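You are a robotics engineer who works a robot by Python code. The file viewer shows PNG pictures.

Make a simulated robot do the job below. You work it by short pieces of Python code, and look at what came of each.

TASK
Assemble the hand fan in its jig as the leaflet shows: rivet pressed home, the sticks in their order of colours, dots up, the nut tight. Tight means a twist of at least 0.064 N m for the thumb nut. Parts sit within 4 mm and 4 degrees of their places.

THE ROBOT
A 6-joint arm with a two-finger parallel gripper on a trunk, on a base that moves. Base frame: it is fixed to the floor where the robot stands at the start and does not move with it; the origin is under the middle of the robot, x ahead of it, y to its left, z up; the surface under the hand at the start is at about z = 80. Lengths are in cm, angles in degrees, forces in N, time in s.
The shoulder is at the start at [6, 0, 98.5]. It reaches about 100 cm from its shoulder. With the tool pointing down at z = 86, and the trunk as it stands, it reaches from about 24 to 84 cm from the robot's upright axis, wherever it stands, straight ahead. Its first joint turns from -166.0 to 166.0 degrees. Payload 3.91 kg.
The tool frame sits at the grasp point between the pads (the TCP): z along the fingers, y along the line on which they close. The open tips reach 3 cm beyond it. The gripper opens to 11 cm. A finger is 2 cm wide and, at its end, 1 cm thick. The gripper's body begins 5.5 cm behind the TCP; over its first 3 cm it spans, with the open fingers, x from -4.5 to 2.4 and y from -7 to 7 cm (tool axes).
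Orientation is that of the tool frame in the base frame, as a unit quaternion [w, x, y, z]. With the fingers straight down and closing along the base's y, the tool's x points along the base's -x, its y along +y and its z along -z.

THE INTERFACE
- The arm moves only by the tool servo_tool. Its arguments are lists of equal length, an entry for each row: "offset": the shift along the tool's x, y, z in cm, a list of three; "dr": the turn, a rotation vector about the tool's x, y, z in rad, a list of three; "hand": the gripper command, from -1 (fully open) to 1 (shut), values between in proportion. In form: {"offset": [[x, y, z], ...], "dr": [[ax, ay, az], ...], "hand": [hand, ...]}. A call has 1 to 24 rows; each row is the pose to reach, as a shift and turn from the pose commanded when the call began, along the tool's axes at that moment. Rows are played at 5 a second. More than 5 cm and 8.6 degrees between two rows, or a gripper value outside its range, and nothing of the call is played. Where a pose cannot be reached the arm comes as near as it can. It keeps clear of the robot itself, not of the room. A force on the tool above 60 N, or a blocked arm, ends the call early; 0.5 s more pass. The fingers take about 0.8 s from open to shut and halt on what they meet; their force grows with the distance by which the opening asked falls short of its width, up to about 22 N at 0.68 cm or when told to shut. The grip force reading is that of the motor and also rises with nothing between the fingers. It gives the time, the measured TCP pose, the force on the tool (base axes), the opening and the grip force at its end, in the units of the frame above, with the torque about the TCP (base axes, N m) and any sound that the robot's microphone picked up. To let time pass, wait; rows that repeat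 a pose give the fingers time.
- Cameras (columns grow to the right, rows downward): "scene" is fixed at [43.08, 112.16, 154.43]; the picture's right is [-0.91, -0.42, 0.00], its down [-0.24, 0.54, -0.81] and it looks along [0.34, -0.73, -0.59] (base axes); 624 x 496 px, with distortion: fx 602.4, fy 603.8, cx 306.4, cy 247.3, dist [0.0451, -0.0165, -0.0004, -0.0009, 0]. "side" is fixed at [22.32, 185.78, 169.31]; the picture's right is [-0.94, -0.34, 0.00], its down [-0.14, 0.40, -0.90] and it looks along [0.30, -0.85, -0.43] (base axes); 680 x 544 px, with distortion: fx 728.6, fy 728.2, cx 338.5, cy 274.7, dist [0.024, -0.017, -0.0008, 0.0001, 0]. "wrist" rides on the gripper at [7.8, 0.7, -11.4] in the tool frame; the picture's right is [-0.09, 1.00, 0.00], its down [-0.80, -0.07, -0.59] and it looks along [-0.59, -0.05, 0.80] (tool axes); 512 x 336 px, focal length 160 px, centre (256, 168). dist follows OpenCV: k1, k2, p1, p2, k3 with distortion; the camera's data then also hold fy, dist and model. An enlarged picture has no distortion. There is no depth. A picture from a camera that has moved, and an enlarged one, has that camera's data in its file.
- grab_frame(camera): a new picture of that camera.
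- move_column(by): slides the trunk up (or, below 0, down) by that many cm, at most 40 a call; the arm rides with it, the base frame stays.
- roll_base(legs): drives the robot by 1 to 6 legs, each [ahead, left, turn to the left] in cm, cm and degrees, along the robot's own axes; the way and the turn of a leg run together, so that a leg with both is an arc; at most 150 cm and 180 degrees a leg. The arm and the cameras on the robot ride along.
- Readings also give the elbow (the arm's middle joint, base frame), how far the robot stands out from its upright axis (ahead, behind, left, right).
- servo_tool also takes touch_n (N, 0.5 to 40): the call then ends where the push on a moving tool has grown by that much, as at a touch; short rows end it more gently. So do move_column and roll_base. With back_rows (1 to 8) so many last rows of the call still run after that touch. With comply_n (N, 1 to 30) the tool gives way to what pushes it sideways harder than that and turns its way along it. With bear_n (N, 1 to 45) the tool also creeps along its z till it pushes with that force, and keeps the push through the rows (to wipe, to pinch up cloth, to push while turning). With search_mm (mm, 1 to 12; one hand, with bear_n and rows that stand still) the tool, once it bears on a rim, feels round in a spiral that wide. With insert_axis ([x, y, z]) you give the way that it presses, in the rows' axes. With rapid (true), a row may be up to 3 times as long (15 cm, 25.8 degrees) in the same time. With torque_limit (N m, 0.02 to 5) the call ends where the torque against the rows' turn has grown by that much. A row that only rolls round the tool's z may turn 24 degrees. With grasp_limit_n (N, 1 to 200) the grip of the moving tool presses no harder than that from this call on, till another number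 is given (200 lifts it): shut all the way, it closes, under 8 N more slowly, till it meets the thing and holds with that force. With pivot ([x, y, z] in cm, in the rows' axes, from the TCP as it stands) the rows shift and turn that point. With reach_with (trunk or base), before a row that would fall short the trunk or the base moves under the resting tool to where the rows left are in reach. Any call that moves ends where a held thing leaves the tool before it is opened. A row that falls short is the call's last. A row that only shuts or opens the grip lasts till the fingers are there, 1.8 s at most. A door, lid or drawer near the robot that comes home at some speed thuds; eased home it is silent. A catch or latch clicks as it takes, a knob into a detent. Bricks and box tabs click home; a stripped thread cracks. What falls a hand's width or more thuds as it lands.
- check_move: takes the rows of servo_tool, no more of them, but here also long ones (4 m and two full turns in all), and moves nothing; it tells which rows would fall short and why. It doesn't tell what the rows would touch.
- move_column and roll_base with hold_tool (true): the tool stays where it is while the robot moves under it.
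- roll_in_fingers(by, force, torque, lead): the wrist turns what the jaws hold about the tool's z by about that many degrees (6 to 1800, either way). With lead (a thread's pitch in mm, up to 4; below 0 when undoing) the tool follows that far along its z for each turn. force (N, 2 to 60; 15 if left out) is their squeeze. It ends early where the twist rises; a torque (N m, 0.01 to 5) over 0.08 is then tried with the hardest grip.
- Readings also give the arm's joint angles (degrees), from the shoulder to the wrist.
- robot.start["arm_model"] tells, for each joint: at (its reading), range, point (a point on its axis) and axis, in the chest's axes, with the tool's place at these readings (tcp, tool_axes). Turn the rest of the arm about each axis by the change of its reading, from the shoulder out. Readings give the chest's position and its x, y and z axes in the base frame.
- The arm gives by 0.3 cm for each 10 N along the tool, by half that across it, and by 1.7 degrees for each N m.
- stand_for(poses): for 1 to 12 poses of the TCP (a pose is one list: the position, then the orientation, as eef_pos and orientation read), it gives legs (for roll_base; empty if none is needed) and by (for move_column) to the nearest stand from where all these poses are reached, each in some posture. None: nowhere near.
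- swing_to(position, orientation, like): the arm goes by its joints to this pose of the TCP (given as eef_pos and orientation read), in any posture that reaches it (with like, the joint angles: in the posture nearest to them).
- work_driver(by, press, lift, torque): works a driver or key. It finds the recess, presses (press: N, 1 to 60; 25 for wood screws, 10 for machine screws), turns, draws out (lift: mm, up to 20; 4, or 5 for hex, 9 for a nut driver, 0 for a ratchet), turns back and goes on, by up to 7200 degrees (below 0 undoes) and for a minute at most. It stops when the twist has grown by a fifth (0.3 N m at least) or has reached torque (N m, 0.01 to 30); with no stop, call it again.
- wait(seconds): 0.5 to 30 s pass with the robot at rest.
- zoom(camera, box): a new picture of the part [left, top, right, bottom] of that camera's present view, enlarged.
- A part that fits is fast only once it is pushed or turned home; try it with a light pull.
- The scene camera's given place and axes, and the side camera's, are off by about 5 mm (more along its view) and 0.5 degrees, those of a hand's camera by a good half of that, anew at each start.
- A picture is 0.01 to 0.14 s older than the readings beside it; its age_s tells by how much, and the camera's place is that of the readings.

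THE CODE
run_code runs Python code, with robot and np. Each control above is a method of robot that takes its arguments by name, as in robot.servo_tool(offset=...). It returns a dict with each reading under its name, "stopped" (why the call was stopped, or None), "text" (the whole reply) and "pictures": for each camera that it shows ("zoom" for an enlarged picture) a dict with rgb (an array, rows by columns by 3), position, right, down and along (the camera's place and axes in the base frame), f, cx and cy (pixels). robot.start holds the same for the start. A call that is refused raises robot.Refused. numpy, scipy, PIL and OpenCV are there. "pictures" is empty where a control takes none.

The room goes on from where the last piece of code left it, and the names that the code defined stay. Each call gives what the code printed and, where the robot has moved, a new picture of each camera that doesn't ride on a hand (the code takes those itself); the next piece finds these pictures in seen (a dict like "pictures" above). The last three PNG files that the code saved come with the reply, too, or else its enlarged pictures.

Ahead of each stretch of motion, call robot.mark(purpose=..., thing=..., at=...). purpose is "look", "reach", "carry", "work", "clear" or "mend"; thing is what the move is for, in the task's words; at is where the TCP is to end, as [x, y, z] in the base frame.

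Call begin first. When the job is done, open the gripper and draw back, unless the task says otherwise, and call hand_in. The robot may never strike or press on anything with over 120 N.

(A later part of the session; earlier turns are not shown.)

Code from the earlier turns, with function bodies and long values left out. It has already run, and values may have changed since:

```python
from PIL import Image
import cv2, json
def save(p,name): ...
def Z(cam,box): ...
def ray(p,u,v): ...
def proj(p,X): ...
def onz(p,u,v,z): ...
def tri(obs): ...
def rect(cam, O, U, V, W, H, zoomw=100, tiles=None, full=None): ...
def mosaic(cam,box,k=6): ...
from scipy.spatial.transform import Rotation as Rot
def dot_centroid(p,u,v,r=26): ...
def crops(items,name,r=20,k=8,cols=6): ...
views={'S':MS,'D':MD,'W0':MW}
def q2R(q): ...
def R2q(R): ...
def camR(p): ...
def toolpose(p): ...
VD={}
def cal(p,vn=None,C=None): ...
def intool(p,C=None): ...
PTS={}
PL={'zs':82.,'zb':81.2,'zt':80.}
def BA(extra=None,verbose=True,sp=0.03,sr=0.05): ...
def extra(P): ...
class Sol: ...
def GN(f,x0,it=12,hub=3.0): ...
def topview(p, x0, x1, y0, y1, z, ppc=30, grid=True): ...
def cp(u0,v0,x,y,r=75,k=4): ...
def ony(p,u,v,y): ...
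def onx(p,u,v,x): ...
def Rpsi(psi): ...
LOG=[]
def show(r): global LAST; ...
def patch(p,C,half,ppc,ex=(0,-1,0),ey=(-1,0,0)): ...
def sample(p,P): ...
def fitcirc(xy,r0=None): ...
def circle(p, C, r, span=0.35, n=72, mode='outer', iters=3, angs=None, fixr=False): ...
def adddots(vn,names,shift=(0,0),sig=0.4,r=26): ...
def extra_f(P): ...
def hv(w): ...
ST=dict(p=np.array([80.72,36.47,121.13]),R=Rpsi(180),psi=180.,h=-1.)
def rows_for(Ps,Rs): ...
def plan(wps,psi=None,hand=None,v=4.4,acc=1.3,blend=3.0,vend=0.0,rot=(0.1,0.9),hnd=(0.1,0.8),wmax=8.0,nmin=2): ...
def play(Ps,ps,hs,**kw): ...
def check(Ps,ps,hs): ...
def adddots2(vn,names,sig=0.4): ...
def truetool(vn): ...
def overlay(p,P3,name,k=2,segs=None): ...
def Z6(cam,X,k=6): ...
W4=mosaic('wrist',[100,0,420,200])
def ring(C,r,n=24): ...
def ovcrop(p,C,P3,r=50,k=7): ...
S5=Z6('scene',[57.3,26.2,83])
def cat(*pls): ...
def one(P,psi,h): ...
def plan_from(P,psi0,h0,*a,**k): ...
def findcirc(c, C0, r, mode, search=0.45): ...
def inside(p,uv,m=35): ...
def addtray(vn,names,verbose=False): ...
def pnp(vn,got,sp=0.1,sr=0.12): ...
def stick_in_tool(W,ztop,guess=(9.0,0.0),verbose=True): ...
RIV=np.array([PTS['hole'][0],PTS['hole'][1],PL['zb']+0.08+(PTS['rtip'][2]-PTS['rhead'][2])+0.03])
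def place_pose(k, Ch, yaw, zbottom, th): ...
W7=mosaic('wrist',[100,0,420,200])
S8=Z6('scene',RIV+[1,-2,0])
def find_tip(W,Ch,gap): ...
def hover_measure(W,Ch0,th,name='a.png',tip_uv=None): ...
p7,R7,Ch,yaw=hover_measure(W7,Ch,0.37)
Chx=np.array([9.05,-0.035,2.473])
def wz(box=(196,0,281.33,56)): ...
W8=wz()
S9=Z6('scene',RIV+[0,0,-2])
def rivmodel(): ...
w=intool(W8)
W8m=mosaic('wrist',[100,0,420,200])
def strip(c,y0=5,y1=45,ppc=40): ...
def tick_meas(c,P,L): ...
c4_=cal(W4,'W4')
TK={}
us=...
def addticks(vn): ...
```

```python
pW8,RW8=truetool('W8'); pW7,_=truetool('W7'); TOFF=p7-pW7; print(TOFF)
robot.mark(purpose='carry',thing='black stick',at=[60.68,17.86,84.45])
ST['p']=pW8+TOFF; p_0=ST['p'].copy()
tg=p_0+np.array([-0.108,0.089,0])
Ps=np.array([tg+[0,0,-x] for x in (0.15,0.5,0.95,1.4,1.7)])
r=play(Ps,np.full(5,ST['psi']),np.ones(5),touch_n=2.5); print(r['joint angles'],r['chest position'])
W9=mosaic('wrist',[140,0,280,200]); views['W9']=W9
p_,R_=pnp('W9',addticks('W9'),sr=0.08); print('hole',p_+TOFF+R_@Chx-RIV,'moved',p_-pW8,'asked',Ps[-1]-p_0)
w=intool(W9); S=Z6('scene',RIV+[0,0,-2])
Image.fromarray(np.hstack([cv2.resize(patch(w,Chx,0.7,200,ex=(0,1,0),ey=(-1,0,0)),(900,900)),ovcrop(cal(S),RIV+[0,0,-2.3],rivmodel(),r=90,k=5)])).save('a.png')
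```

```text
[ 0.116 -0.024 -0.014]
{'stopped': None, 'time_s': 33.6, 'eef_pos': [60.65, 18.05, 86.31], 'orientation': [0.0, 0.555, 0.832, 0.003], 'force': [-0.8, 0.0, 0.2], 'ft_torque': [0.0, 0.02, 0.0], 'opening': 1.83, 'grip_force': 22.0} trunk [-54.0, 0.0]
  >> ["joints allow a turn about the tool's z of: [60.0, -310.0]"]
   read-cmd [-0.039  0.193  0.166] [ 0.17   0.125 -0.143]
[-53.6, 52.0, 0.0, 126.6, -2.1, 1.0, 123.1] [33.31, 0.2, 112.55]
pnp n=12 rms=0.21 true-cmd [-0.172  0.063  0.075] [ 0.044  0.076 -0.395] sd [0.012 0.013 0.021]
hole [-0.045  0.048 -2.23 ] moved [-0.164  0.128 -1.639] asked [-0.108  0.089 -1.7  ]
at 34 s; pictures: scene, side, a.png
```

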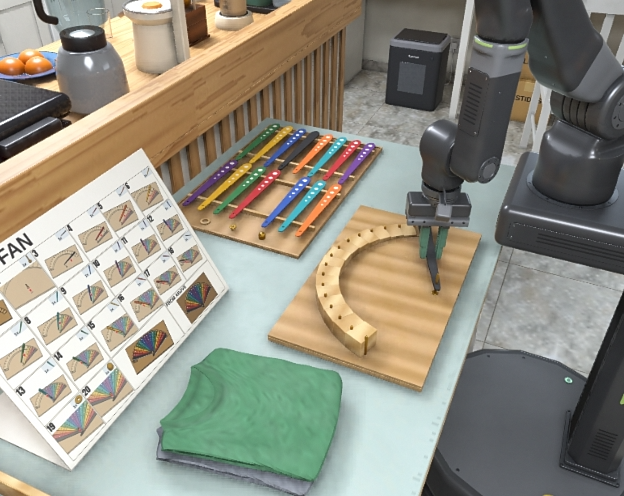

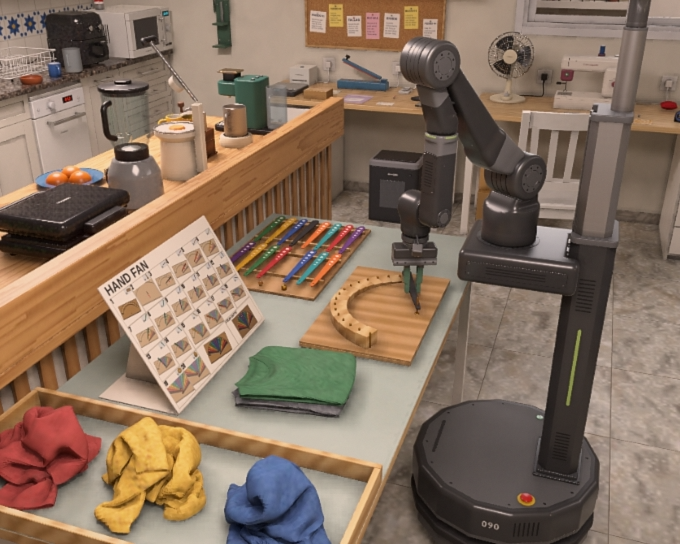

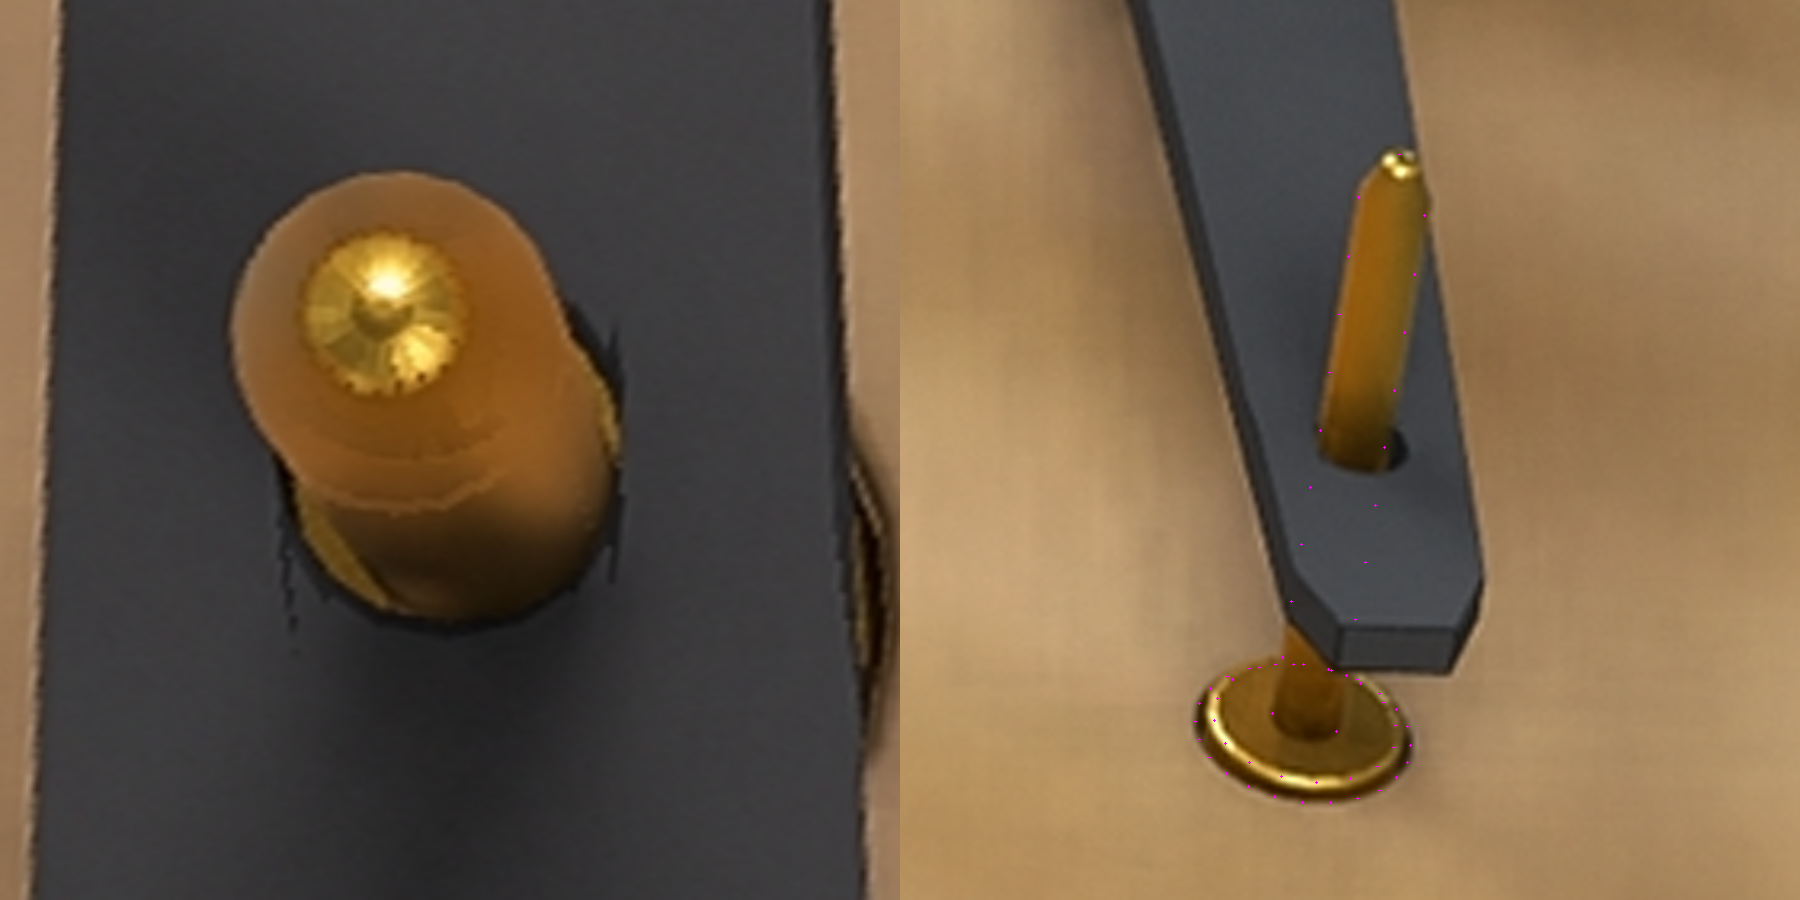

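```python
pW9,RW9=truetool('W9'); ST['p']=pW9+TOFF
ty=Rpsi(ST['psi'])[:,1]
PP=np.array([RIV[0],RIV[1],0])-1.42*ty; print(PP)
robot.mark(purpose='mend',thing='rivet',at=[PP[0],PP[1],88.95])
p0=ST['p']+[0.03,-0.03,0]
pl=plan([[p0[0],p0[1],90.6],[PP[0],PP[1],90.6],[PP[0],PP[1],89.5]],blend=[(0.8,2),(2,0.8)],acc=0.7,v=2.2)
r=play(*pl); print(len(pl[0]))
S=Z6('scene',RIV+[0,0,-1.5]); Wm=mosaic('wrist',[140,0,330,200]); views['W10']=Wm
p_,R_=pnp('W10',addticks('W10'),sr=0.08)
Image.fromarray(ovcrop(cal(S),RIV+[0,0,-1.5],rivmodel(),r=130,k=4)).save('a.png'); save(Wm,'b.png')
```

```text
[55.905 25.669  0.   ]
{'stopped': None, 'time_s': 36.1, 'eef_pos': [55.86, 25.77, 89.48], 'orientation': [0.002, 0.556, 0.831, 0.003], 'force': [-0.4, 0.7, -0.6], 'ft_torque': [0.02, 0.03, 0.01], 'opening': 1.83, 'grip_force': 21.9} trunk [-54.0, 0.0]
  >> ["joints allow a turn about the tool's z of: [30.0, -310.0]"]
   read-cmd [-0.045  0.101 -0.02 ] [ 0.043 -0.066 -0.303]
10
Traceback (most recent call last):
  File "code35", line 6, in pnp
    s_=GN(f,np.zeros(6)); VD[vn]=s_.x; sd=np.sqrt(np.diag(np.linalg.inv(s_.jac.T@s_.jac)))
  File "code11", line 6, in GN
    r=f(x); J=np.empty((len(r),len(x)))
  File "code35", line 5, in f
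    VD[vn]=x; return np.r_[((proj(cal(views[vn],vn),P)-uv[:,:2])/uv[:,2:]).ravel(),x[:3]/sp,x[3:]/np.radians(sr)]
                             ~~~~^^^^^^^^^^^^^^^^^^^^^
  File "code2", line 8, in proj
    X=np.asarray(X,float); d=X-np.array(p['position'])
                             ~^~~~~~~~~~~~~~~~~~~~~~~~
ValueError: operands could not be broadcast together with shapes (0,) (3,)
at 36 s; pictures: scene, side, 295_zoom.png, 296_zoom.png, 297_zoom.png
```

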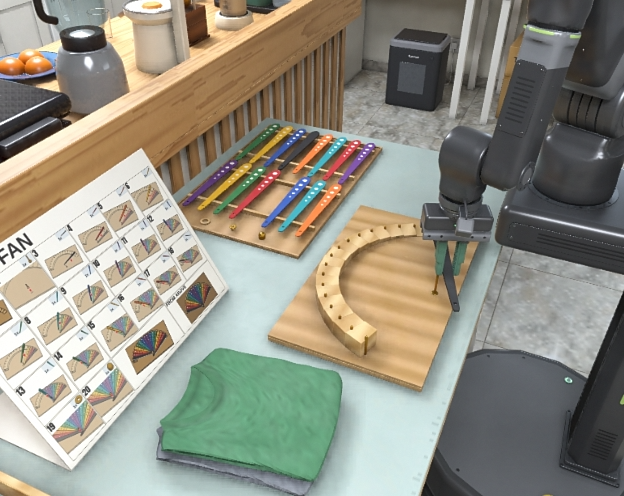

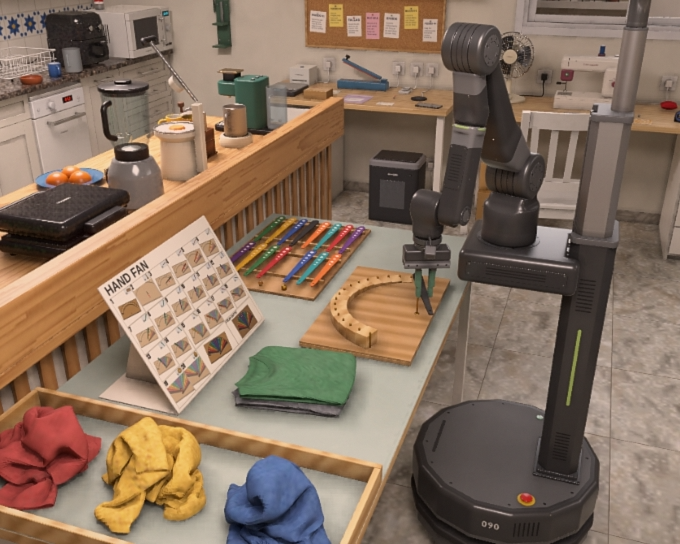

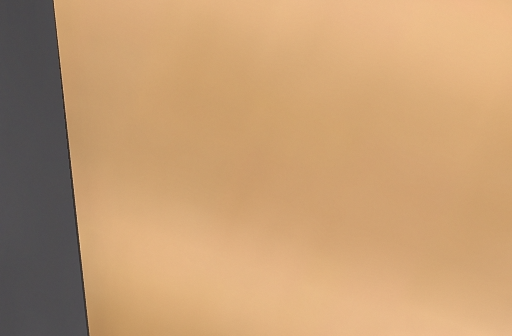

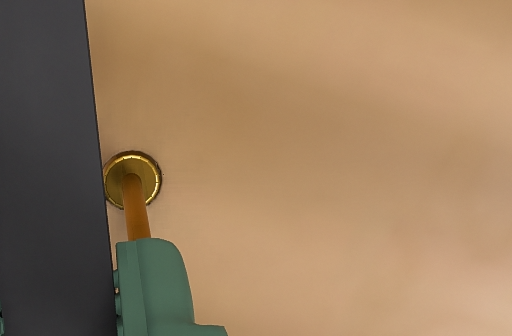

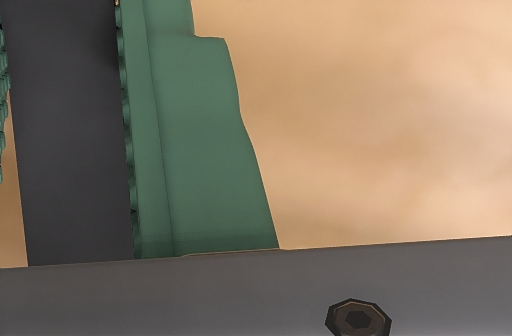

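```python
p0=ST['p'].copy()
Ps=np.array([p0+[0,0,-x] for x in (0.25,0.45,0.6,0.72,0.82,0.82)])
r=play(Ps,np.full(6,ST['psi']),np.ones(6))
S=Z6('scene',RIV+[0,0,-1.5])
Image.fromarray(np.hstack([ovcrop(cal(S),RIV+[0,0,-1.5],rivmodel(),r=120,k=3),cv2.resize(ovcrop(cal(S),PTS['hole'],rivmodel()[:24],r=30,k=10),(720,720))])).save('a.png')
```

```text
{'stopped': None, 'time_s': 37.4, 'eef_pos': [56.03, 25.72, 89.09], 'orientation': [0.003, 0.556, 0.831, 0.006], 'force': [-0.3, 0.1, 10.8], 'ft_torque': [0.05, -0.17, 0.0], 'opening': 1.83, 'grip_force': 22.0} trunk [-54.0, 0.0]
  >> ["joints allow a turn about the tool's z of: [30.0, -310.0]", 'heard: snap']
   read-cmd [0.125 0.051 0.41 ] [ 0.266 -0.352 -0.302]
at 37 s; pictures: scene, side, a.png
```

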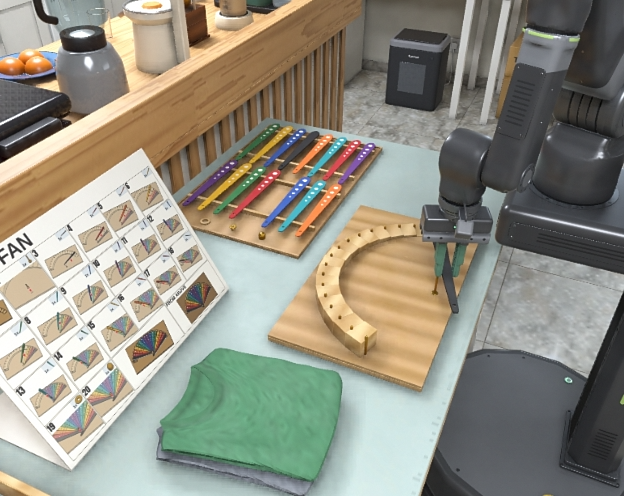

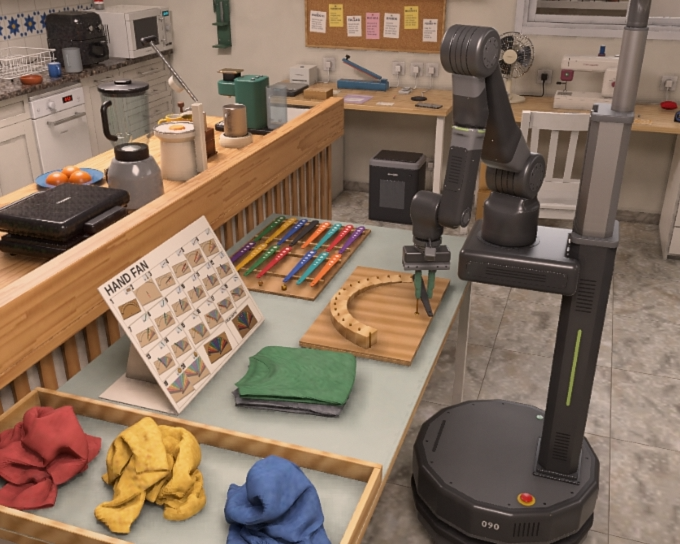

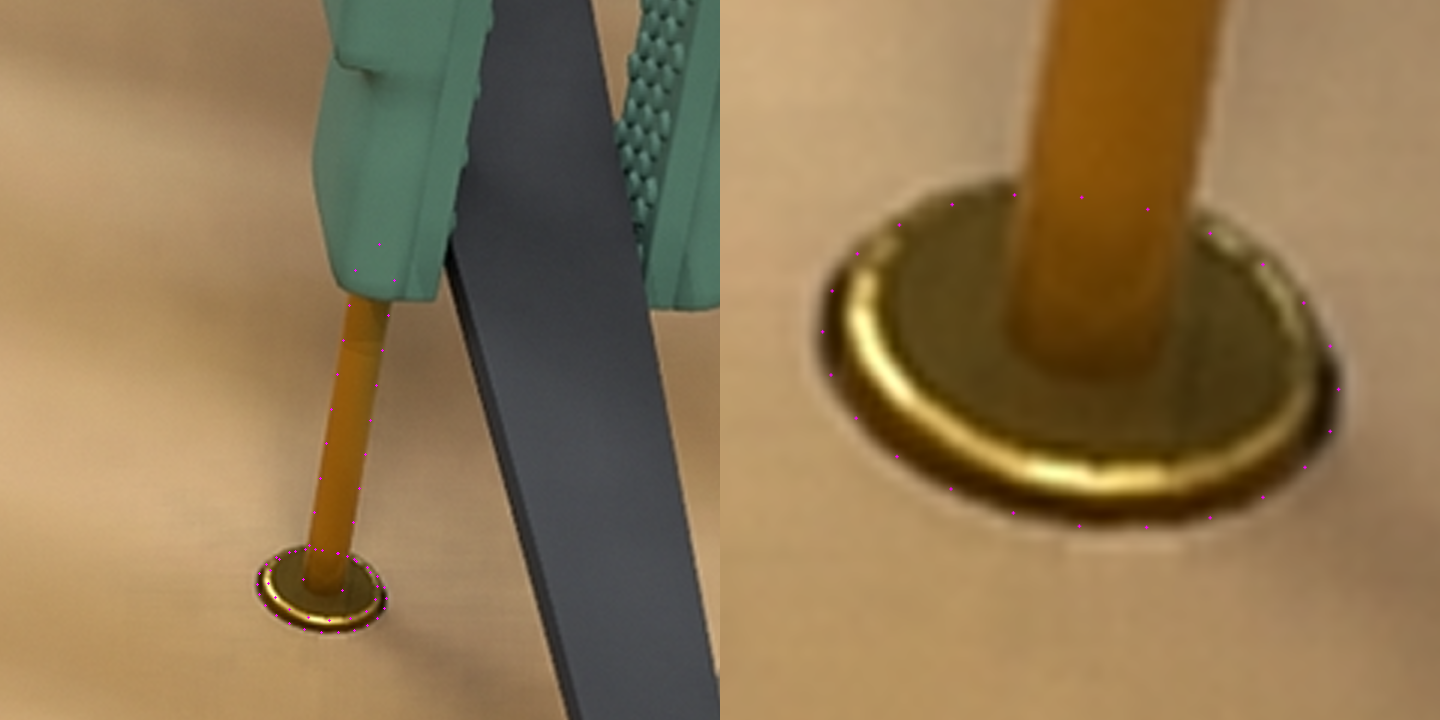

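```python
robot.mark(purpose='carry',thing='black stick',at=[60.66,17.86,84.45])
p0=ST['p'].copy(); hp=np.array([60.65,17.87,89.15])
pl=plan([[p0[0],p0[1],90.5],[hp[0],hp[1],90.5],hp+[0,0,0.3]],blend=[(0.8,2),(2,0.8)],acc=0.7,v=2.2,vend=0.1)
pl=cat(pl,one(hp+[0,0,0.1],ST['psi'],1),one(hp,ST['psi'],1))
r=play(*pl); print(len(pl[0]),r['joint angles'])
def meas_ticks(tag):
    views[tag]=mosaic('wrist',[140,0,280,200]); p_,R_=pnp(tag,addticks(tag),sr=0.08); print(tag,'by ticks: hole',p_+TOFF+R_@Chx-RIV,'true-cmd',p_+TOFF-ST['p']); return p_+TOFF,R_
pa,Ra=meas_ticks('W11')
p_,R_,Ch_,yaw=hover_measure(views['W11'],Ch,0.37)
```

```text
{'stopped': None, 'time_s': 39.9, 'eef_pos': [60.62, 18.02, 89.15], 'orientation': [0.003, 0.555, 0.832, 0.0], 'force': [0.3, 0.1, -0.1], 'ft_torque': [0.01, 0.01, 0.04], 'opening': 1.83, 'grip_force': 22.1} trunk [-54.0, 0.0]
  >> ["joints allow a turn about the tool's z of: [50.0, -300.0]"]
   read-cmd [-0.03  0.15  0.  ] [-0.307  0.029 -0.145]
11 [-53.9, 46.0, 0.0, 127.4, -3.5, 6.5, 124.8]
pnp n=14 rms=0.23 true-cmd [-0.147  0.107 -0.099] [-0.562 -0.009 -0.292] sd [0.014 0.016 0.02 ]
W11 by ticks: hole [-0.071  0.072  0.509] true-cmd [-0.032  0.082 -0.113]
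hole in tool [ 9.024 -0.019  2.473] r 0.261 sc 0.0047 yaw in tool -0.16 mid at hole -0.037 at 0 -0.011 width at hole 1.261 at TCP 1.898
tip q 36 scene hole r 0.286 sc 0.013 side miss 0.005 hole-tip [-0.031  0.032  0.673] true-read [ 0.12  -0.055  0.095] true-cmd [-0.012  0.063  0.051] [-0.564  0.002 -0.265]
at 40 s; pictures: scene, side, a.png
```

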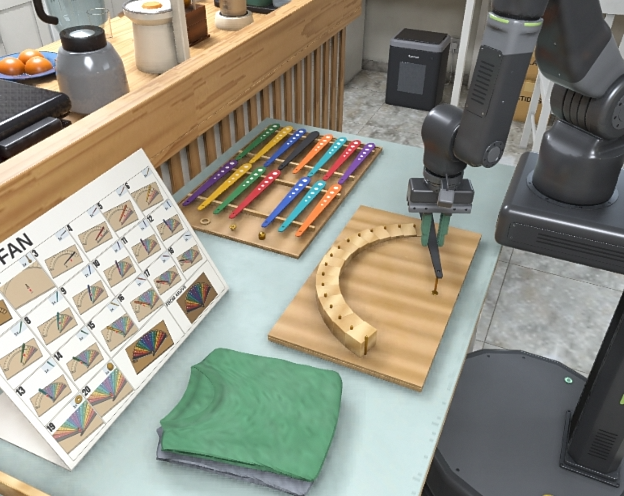

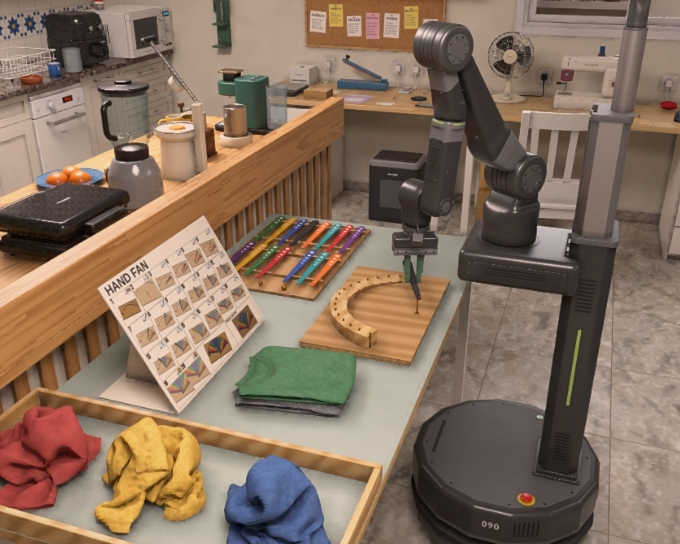

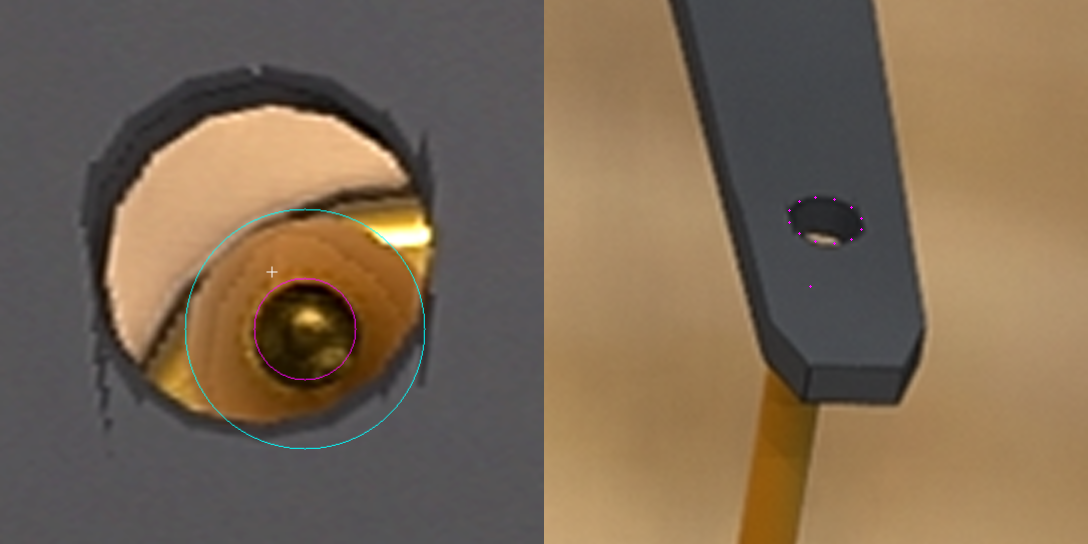

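```python
r=show(robot.wait(seconds=1.0)); print(r['joint angles'])
pa,Ra=meas_ticks('W12')
p_,R_,Ch_,yaw=hover_measure(views['W12'],Ch,0.37)
```

```text
{'stopped': None, 'time_s': 40.9, 'eef_pos': [60.62, 18.01, 89.16], 'orientation': [0.003, 0.555, 0.832, 0.0], 'force': [-1.1, -0.6, 0.3], 'ft_torque': [0.01, 0.05, 0.0], 'opening': 1.83, 'grip_force': 22.2} trunk [-54.0, 0.0]
  >> ['mean force: [-0.2, 0.31, -0.13]']
[-53.9, 46.0, 0.0, 127.4, -3.4, 6.5, 124.7]
pnp n=14 rms=0.20 true-cmd [-0.149  0.11  -0.093] [-0.539 -0.009 -0.31 ] sd [0.014 0.016 0.02 ]
W12 by ticks: hole [-0.07   0.077  0.518] true-cmd [-0.033  0.085 -0.107]
hole in tool [ 9.024 -0.019  2.473] r 0.261 sc 0.0043 yaw in tool -0.16 mid at hole -0.037 at 0 -0.011 width at hole 1.261 at TCP 1.898
tip q 37 scene hole r 0.286 sc 0.013 side miss 0.008 hole-tip [-0.053  0.046  0.599] true-read [ 0.097 -0.035  0.009] true-cmd [-0.036  0.074 -0.026] [-0.544  0.002 -0.285]
at 41 s; pictures: scene, side, a.png
```

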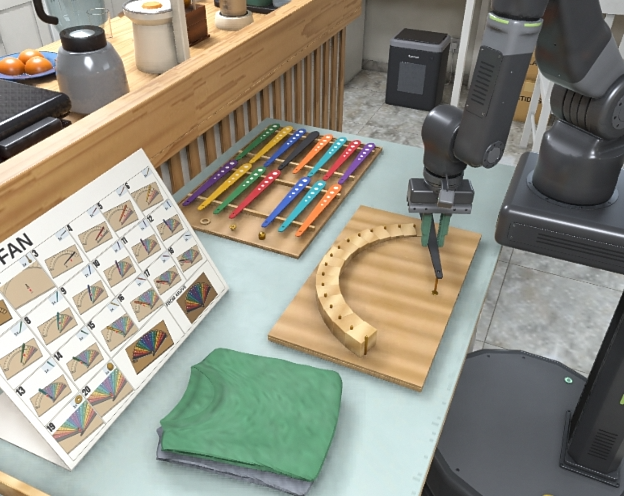

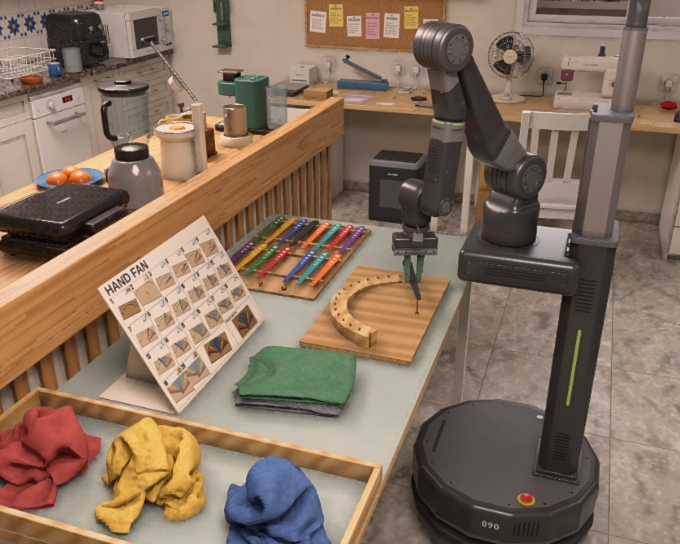

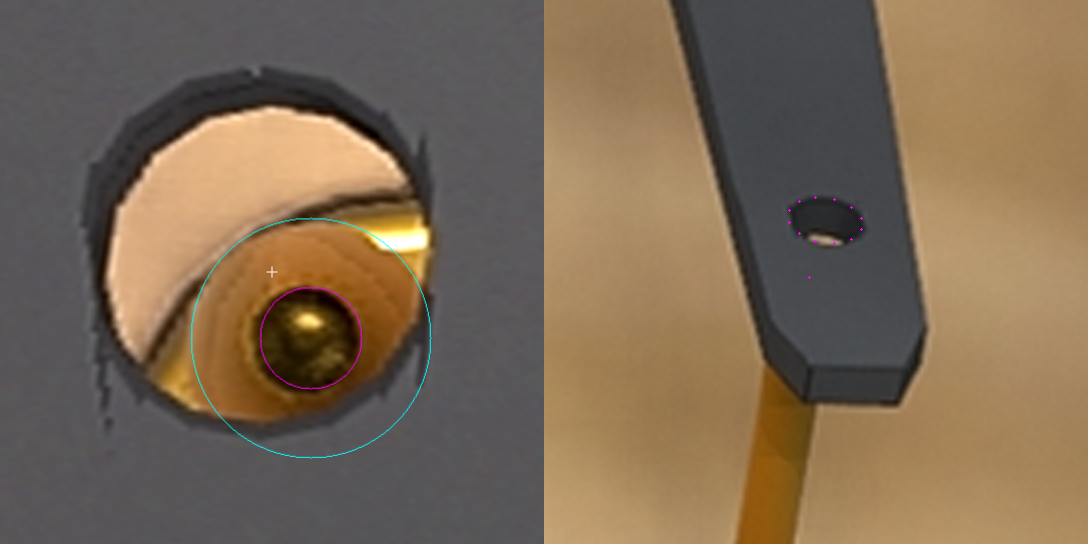

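```python
def shape(tag):
    w=intool(views[tag]); S=Z6('scene',RIV+[0,0,-2])
    return np.hstack([cv2.resize(patch(w,Chx,0.55,200,ex=(0,1,0),ey=(-1,0,0)),(540,540),interpolation=cv2.INTER_CUBIC),ovcrop(cal(S),RIV+[0,0,-2.3],rivmodel(),r=90,k=3)])
tg=ST['p']+np.array([0.029,-0.024,0])
Ps=np.array([tg+[0,0,-x] for x in (0.03,0.08,0.14,0.2,0.26,0.32)])
r=play(Ps,np.full(len(Ps),ST['psi']),np.ones(len(Ps)),touch_n=1.5); print(r['joint angles'])
pa,Ra=meas_ticks('W13'); Image.fromarray(shape('W13')).save('a.png')
```

```text
{'stopped': None, 'time_s': 42.4, 'eef_pos': [60.63, 17.85, 88.99], 'orientation': [0.003, 0.555, 0.832, 0.0], 'force': [0.2, -0.3, 0.0], 'ft_torque': [0.02, -0.03, 0.02], 'opening': 1.83, 'grip_force': 21.9} trunk [-54.0, 0.0]
  >> ["joints allow a turn about the tool's z of: [50.0, -300.0]"]
   read-cmd [-0.049  0.004  0.16 ] [-0.307  0.029 -0.145]
[-53.5, 46.6, 0.0, 127.4, -3.7, 5.9, 124.7]
pnp n=14 rms=0.17 true-cmd [-0.069 -0.041 -0.055] [-0.391  0.093 -0.375] sd [0.013 0.016 0.02 ]
W13 by ticks: hole [ 0.044 -0.088  0.264] true-cmd [ 0.047 -0.066 -0.069]
at 42 s; pictures: scene, side, a.png
```

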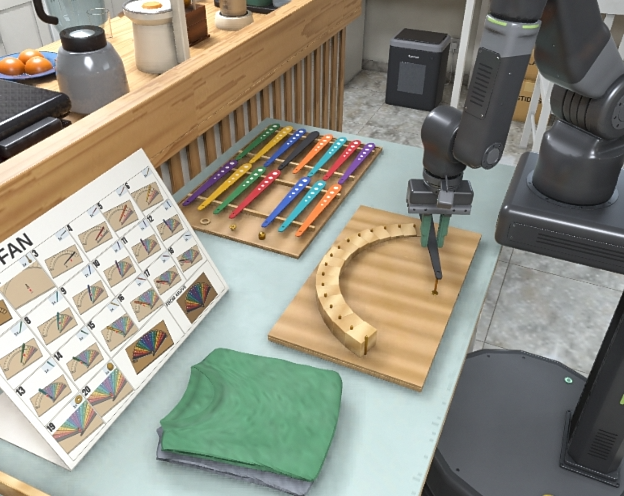

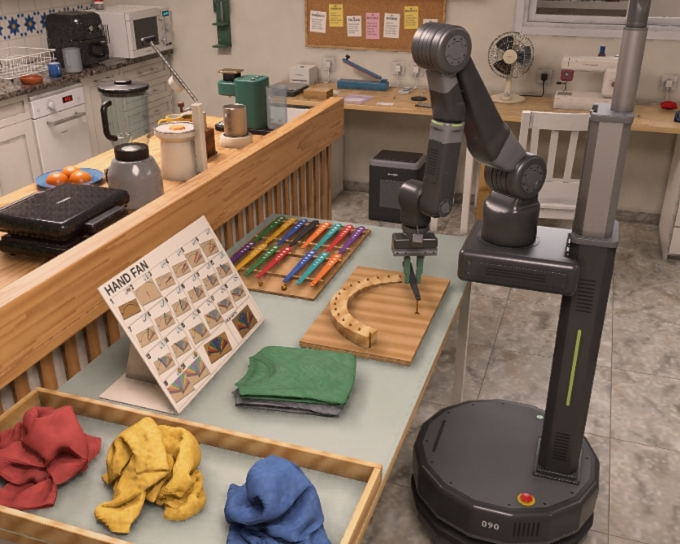

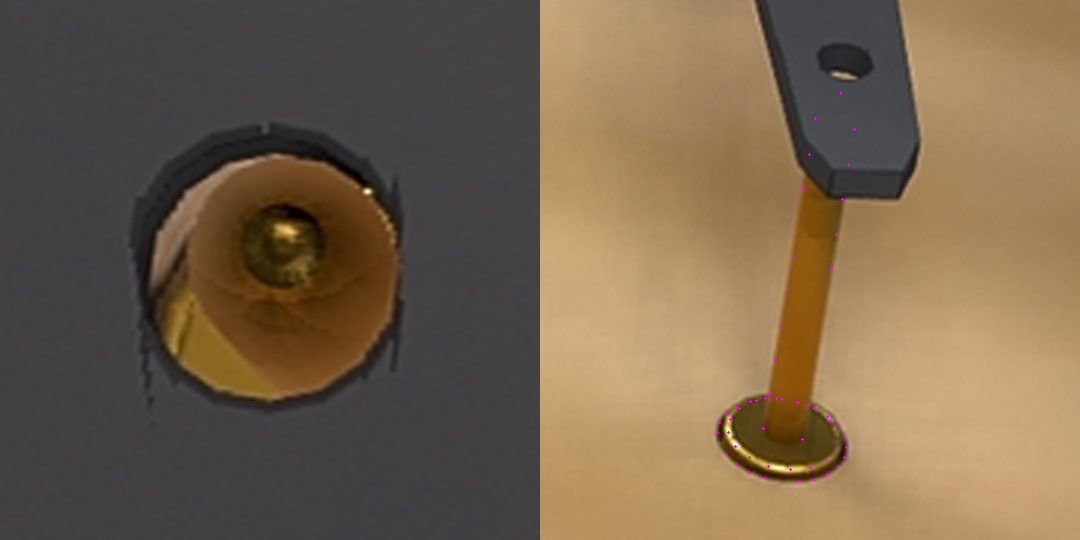

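```python
def quick(Ch,gap,Rt=None):
    W=wz(); T,q,vis=find_tip(W,Ch,gap); Rt=Rpsi(ST['psi']); d=Rt@(Ch-T); d[2]=0
    az=np.arctan2(RIV[1]-0.2,RIV[0]-39.4); rad=np.array([np.cos(az),np.sin(az),0]); tan=np.array([-np.sin(az),np.cos(az),0])
    print('   hole-tip',d[:2],'radial %.3f tangential %.3f q %.0f'%(d@rad,d@tan,q),LAST['joint angles']); return d,vis
vs=[quick(Chx,0.27)[1]]
for i in range(3):
    r=robot.servo_tool(offset=[[0,0,0]]*3,dr=[[0,0,0]]*3,hand=[1]*3); LAST=r; print(r['time_s'],r['eef_pos'],r.get('mean force'))
    vs.append(quick(Chx,0.27)[1])
Image.fromarray(np.hstack(vs)).save('a.png')
```

```text
hole-tip [ 0.104 -0.064] radial 0.005 tangential -0.122 q 24 [-53.5, 46.6, 0.0, 127.4, -3.7, 5.9, 124.7]
43.1 [60.63, 17.85, 89.0] [0.11, 0.15, 0.13]
   hole-tip [ 0.101 -0.071] radial -0.001 tangential -0.123 q 27 [-53.5, 46.5, 0.0, 127.5, -3.7, 5.9, 124.7]
43.8 [60.63, 17.85, 89.0] [-0.42, -0.08, -0.02]
   hole-tip [ 0.101 -0.071] radial -0.001 tangential -0.123 q 25 [-53.5, 46.5, 0.0, 127.5, -3.7, 5.9, 124.7]
44.5 [60.63, 17.85, 89.0] [-0.03, 0.23, 0.04]
   hole-tip [ 0.101 -0.071] radial -0.001 tangential -0.123 q 27 [-53.5, 46.5, 0.0, 127.5, -3.7, 5.9, 124.7]
at 45 s; pictures: scene, side
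```

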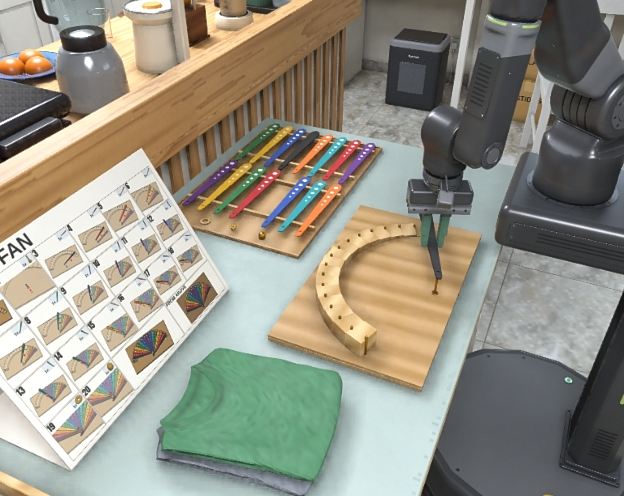

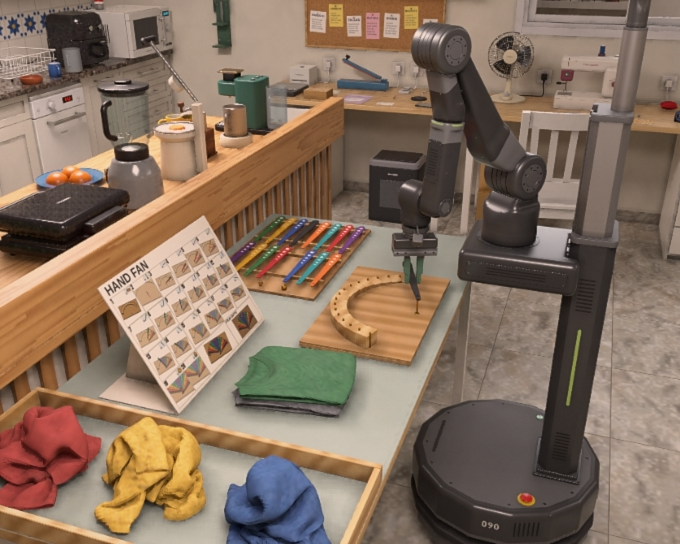

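```python
az=np.arctan2(ST['p'][1]-0.2,ST['p'][0]-39.4); TAN=np.array([-np.sin(az),np.cos(az),0]); RAD=np.array([np.cos(az),np.sin(az),0])
def nudge(d,n=3,**kw):
    global LAST
    Ps=np.array([ST['p']+np.array(d)*(i+1)/n for i in range(n)]); Rs=[ST['R']]*n; off,dr=rows_for(Ps,Rs)
    r=robot.servo_tool(offset=off,dr=dr,hand=[ST['h']]*n,**kw); LAST=r; LOG.append(r['text'])
    print('nudge',np.array(d),r['stopped'],r['time_s'],r['eef_pos'],r['force'],[l for l in r['text'].split('\n') if 'heard' in l])
    if not r['stopped']: ST['p']=Ps[-1].copy()
    return r
nudge(0.025*TAN); d,v=quick(Chx,0.27)
Image.fromarray(v).save('a.png')
```

```text
nudge [-0.016  0.019  0.   ] None 45.2 [60.63, 17.85, 89.0] [0.1, 0.1, 0.4] []
   hole-tip [ 0.101 -0.071] radial -0.001 tangential -0.123 q 27 [-53.5, 46.5, 0.0, 127.5, -3.7, 5.9, 124.7]
at 45 s; pictures: scene, side, a.png
```

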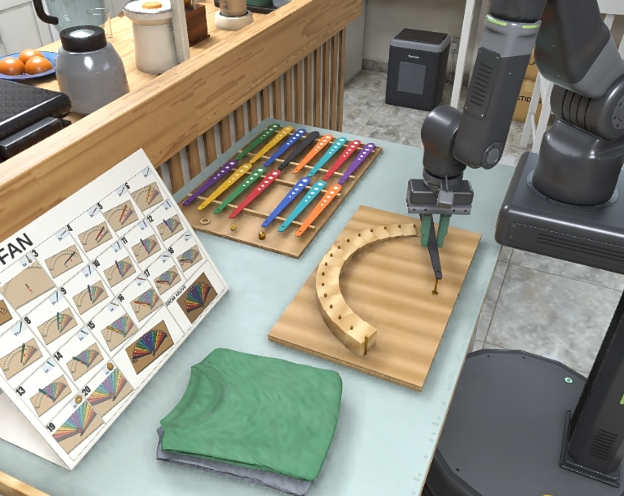

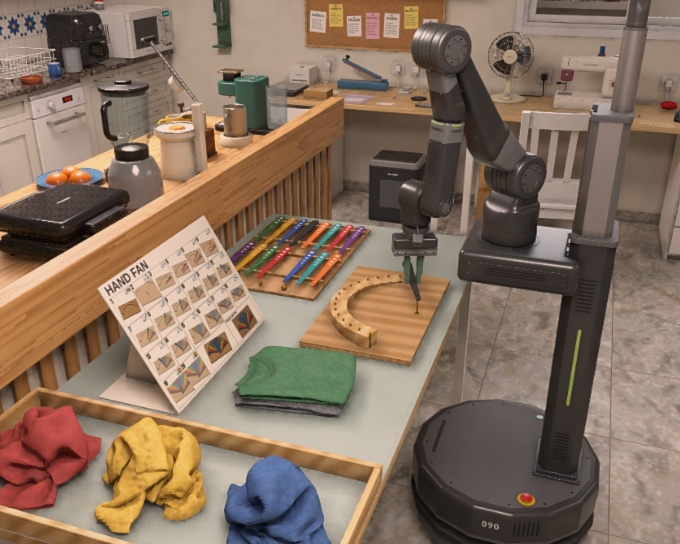

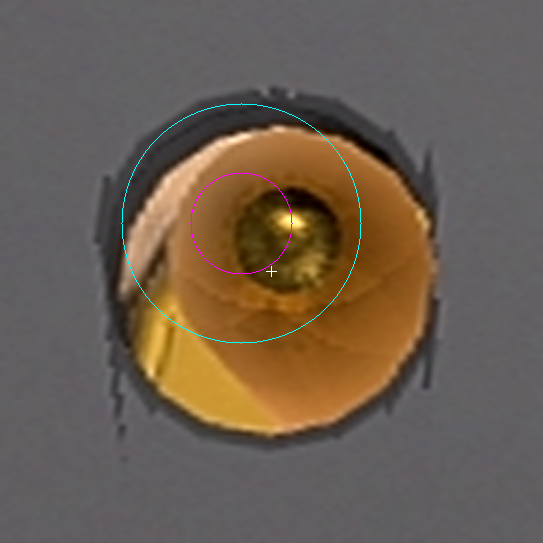

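```python
def find_tip(W,Ch,gap):
    w=intool(W); z=Ch[2]+gap
    c0=onz(w,*proj(w,Ch),z); ppc=200; im=patch(w,c0,0.45,ppc,ex=(0,1,0),ey=(-1,0,0)).astype(np.float32)
    n=im.shape[0]//2; yy,xx=np.mgrid[-n:n+1,-n:n+1]/ppc
    lum=np.log(10+cv2.GaussianBlur(im[...,0],(0,0),1.0))
    valid=np.hypot(xx,yy)<0.25; best=(-9,0,0,0)
    th=np.linspace(0,2*np.pi,36,endpoint=False); g=np.arange(-50,51); GX_,GY_=np.meshgrid(g,g)
    for r0 in (0.082,0.09):
        def sm(r): 
            X=(n+GX_[...,None]+r*ppc*np.cos(th)).reshape(101,-1).astype(np.float32); Y=(n+GY_[...,None]+r*ppc*np.sin(th)).reshape(101,-1).astype(np.float32)
            return cv2.remap(lum,X,Y,cv2.INTER_LINEAR).reshape(101,101,36),cv2.remap(valid.astype(np.float32),X,Y,cv2.INTER_NEAREST).reshape(101,101,36)>0.5
        li,vi=sm(r0-0.013); lo,vo=sm(r0+0.013); d=np.clip(lo-li,-0.3,0.45)*vo; nv=vo.sum(2)
        sc=d.sum(2)/np.maximum(nv,20); j,i=np.unravel_index(sc.argmax(),sc.shape)
        if sc.max()>best[0]: best=(sc.max(),n+g[i],n+g[j],r0)
    q,i,j,r0=best
    T=c0+np.array([-(j-n)/ppc,(i-n)/ppc,0])
    vis=cv2.resize(np.clip(im*1.4,0,255).astype(np.uint8),None,fx=3,fy=3,interpolation=cv2.INTER_CUBIC)
    cv2.circle(vis,(3*i+1,3*j+1),int(r0*ppc*3),(255,0,255),1); cv2.circle(vis,(3*i+1,3*j+1),int(0.2*ppc*3),(0,255,255),1); cv2.drawMarker(vis,(3*n+1,3*n+1),(255,255,255),cv2.MARKER_CROSS,10,1)
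    return T,q*100,vis
vs=[]
for tag,gap in(('W7',0.75),('W11',0.53),('W12',0.53),('W13',0.27)):
    T,q,v=find_tip(views[tag],Chx,gap); d=Rpsi(112.5)@(Chx-T); print(tag,d[:2],d@RAD,d@TAN,q); vs.append(v)
nudge(0.04*TAN); d,v=quick(Chx,0.27); vs[2]=v
Image.fromarray(np.hstack(vs)).save('a.png')
```

```text
W7 [-0.098 -0.13 ] -0.15809558204746516 -0.03722279774828437 41.974711418151855
W11 [-0.078  0.062] -0.020270991676027278 0.09783351243804908 44.446100037673425
W12 [-0.078  0.062] -0.020270991676027278 0.09783351243804908 44.999994080642175
W13 [ 0.016 -0.074] -0.03510981578114189 -0.0668163067394075 34.035438961452904
nudge [-0.026  0.031  0.   ] None 45.9 [60.57, 17.91, 88.89] [0.1, 0.7, 0.6] []
   hole-tip [ 0.016 -0.258] radial -0.204 tangential -0.159 q 24 [-53.6, 46.4, 0.0, 127.3, -3.7, 6.1, 124.7]
at 46 s; pictures: scene, side
```

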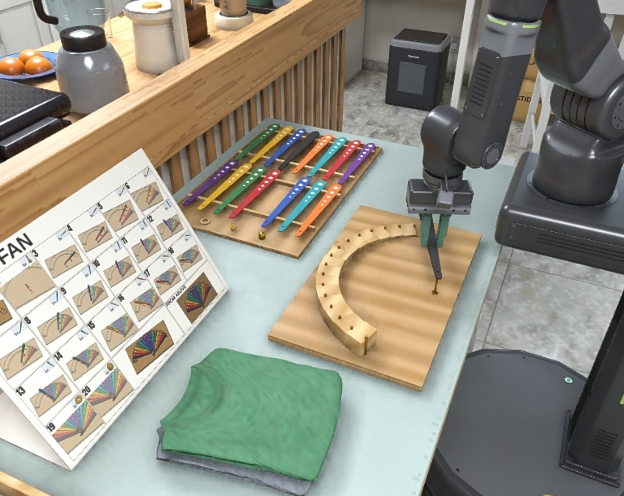

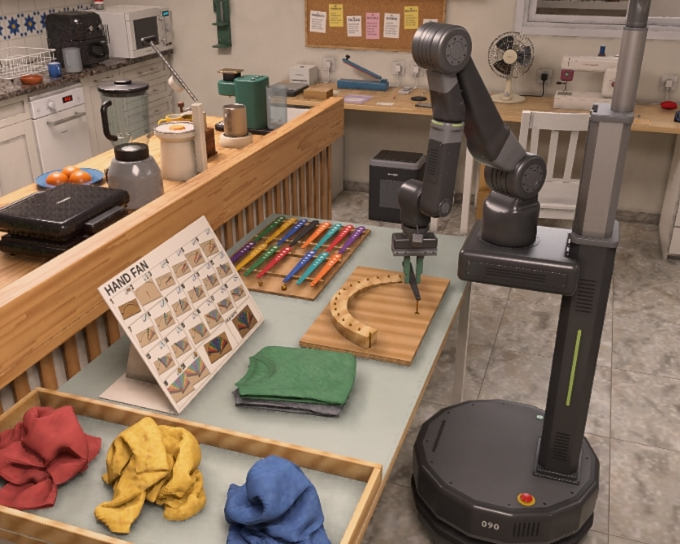

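```python
pa,Ra=meas_ticks('W14'); Image.fromarray(np.hstack([shape('W14'),cv2.resize(v,(540,540))])).save('b.png')
```

```text
pnp n=14 rms=0.26 true-cmd [-0.003  0.001  0.012] [-0.39   0.037 -0.368] sd [0.013 0.016 0.02 ]
W14 by ticks: hole [0.069 0.005 0.328] true-cmd [ 0.112 -0.023 -0.002]
at 46 s; pictures: b.png
```

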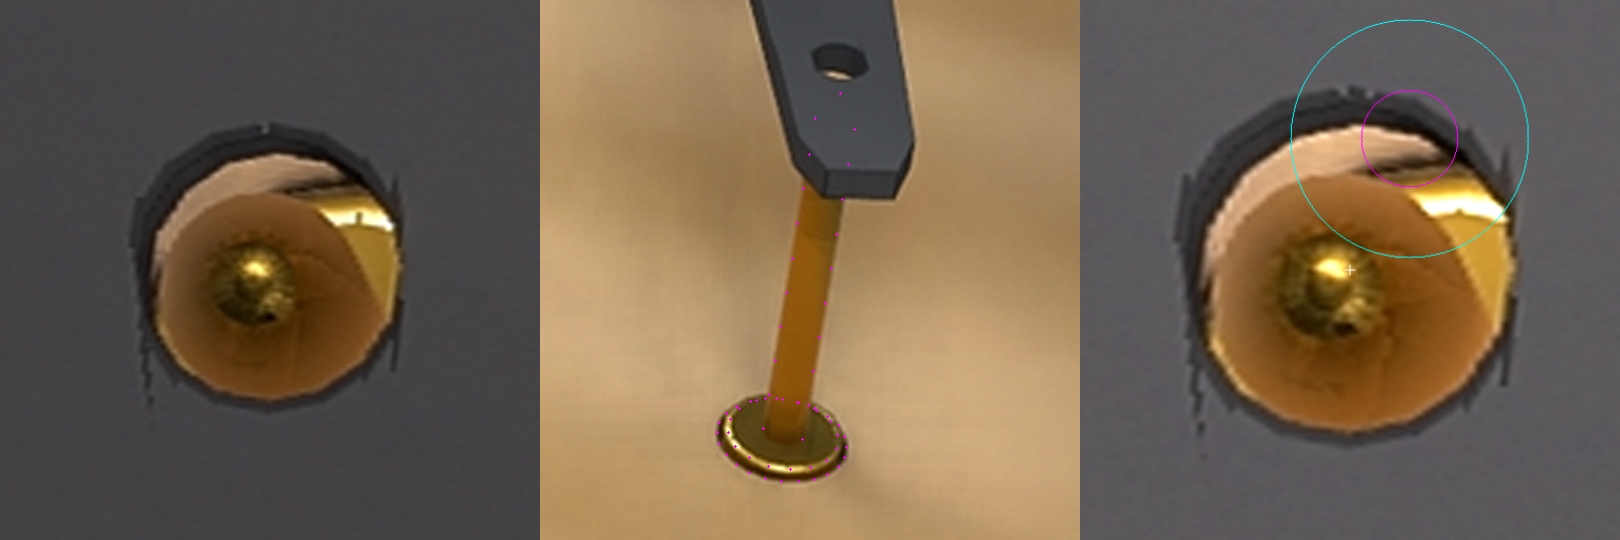

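```python
print(ST['p'])
tg=np.array([60.662,17.868,0])
zs_=np.r_[88.55,88.15,np.arange(87.65,84.9,-0.5),84.75,84.52]
Ps=np.array([tg+[0,0,z] for z in zs_])
r=play(Ps,np.full(len(Ps),ST['psi']),np.ones(len(Ps)),touch_n=3); print(r['joint angles'])
pa,Ra=meas_ticks('W15'); Image.fromarray(shape('W15')).save('b.png')
S=Z6('scene',[62,15,82]); save(S,'c.png')
```

```text
[60.638 17.896 88.83 ]
{'stopped': "stopped in row 10: the force on the tool changed by as much as was asked; the commanded pose now lies on the row's line, as far along as the tool got", 'time_s': 48.7, 'eef_pos': [60.63, 18.03, 84.75], 'orientation': [0.0, 0.555, 0.832, 0.0], 'force': [0.1, 0.5, 0.3], 'ft_torque': [0.02, 0.04, 0.01], 'opening': 1.83, 'grip_force': 21.7} trunk [-54.0, 0.0]
  >> ["joints allow a turn about the tool's z of: [60.0, -300.0]", 'heard: pop', "stopped in row 10: the force on the tool changed by as much as was asked; the commanded pose now lies on the row's line, as far along as the tool got"]
[-53.6, 55.1, 0.0, 125.4, -0.3, -0.6, 121.4]
pnp n=1 rms=0.12 true-cmd [-0.092  0.022 -0.057] [-0.228  0.382 -0.249] sd [0.042 0.058 0.074]
W15 by ticks: hole [-0.06   0.16  -3.777] true-cmd [ 0.023 -0.002 -0.071]
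at 49 s; pictures: scene, side, b.png, c.png
```

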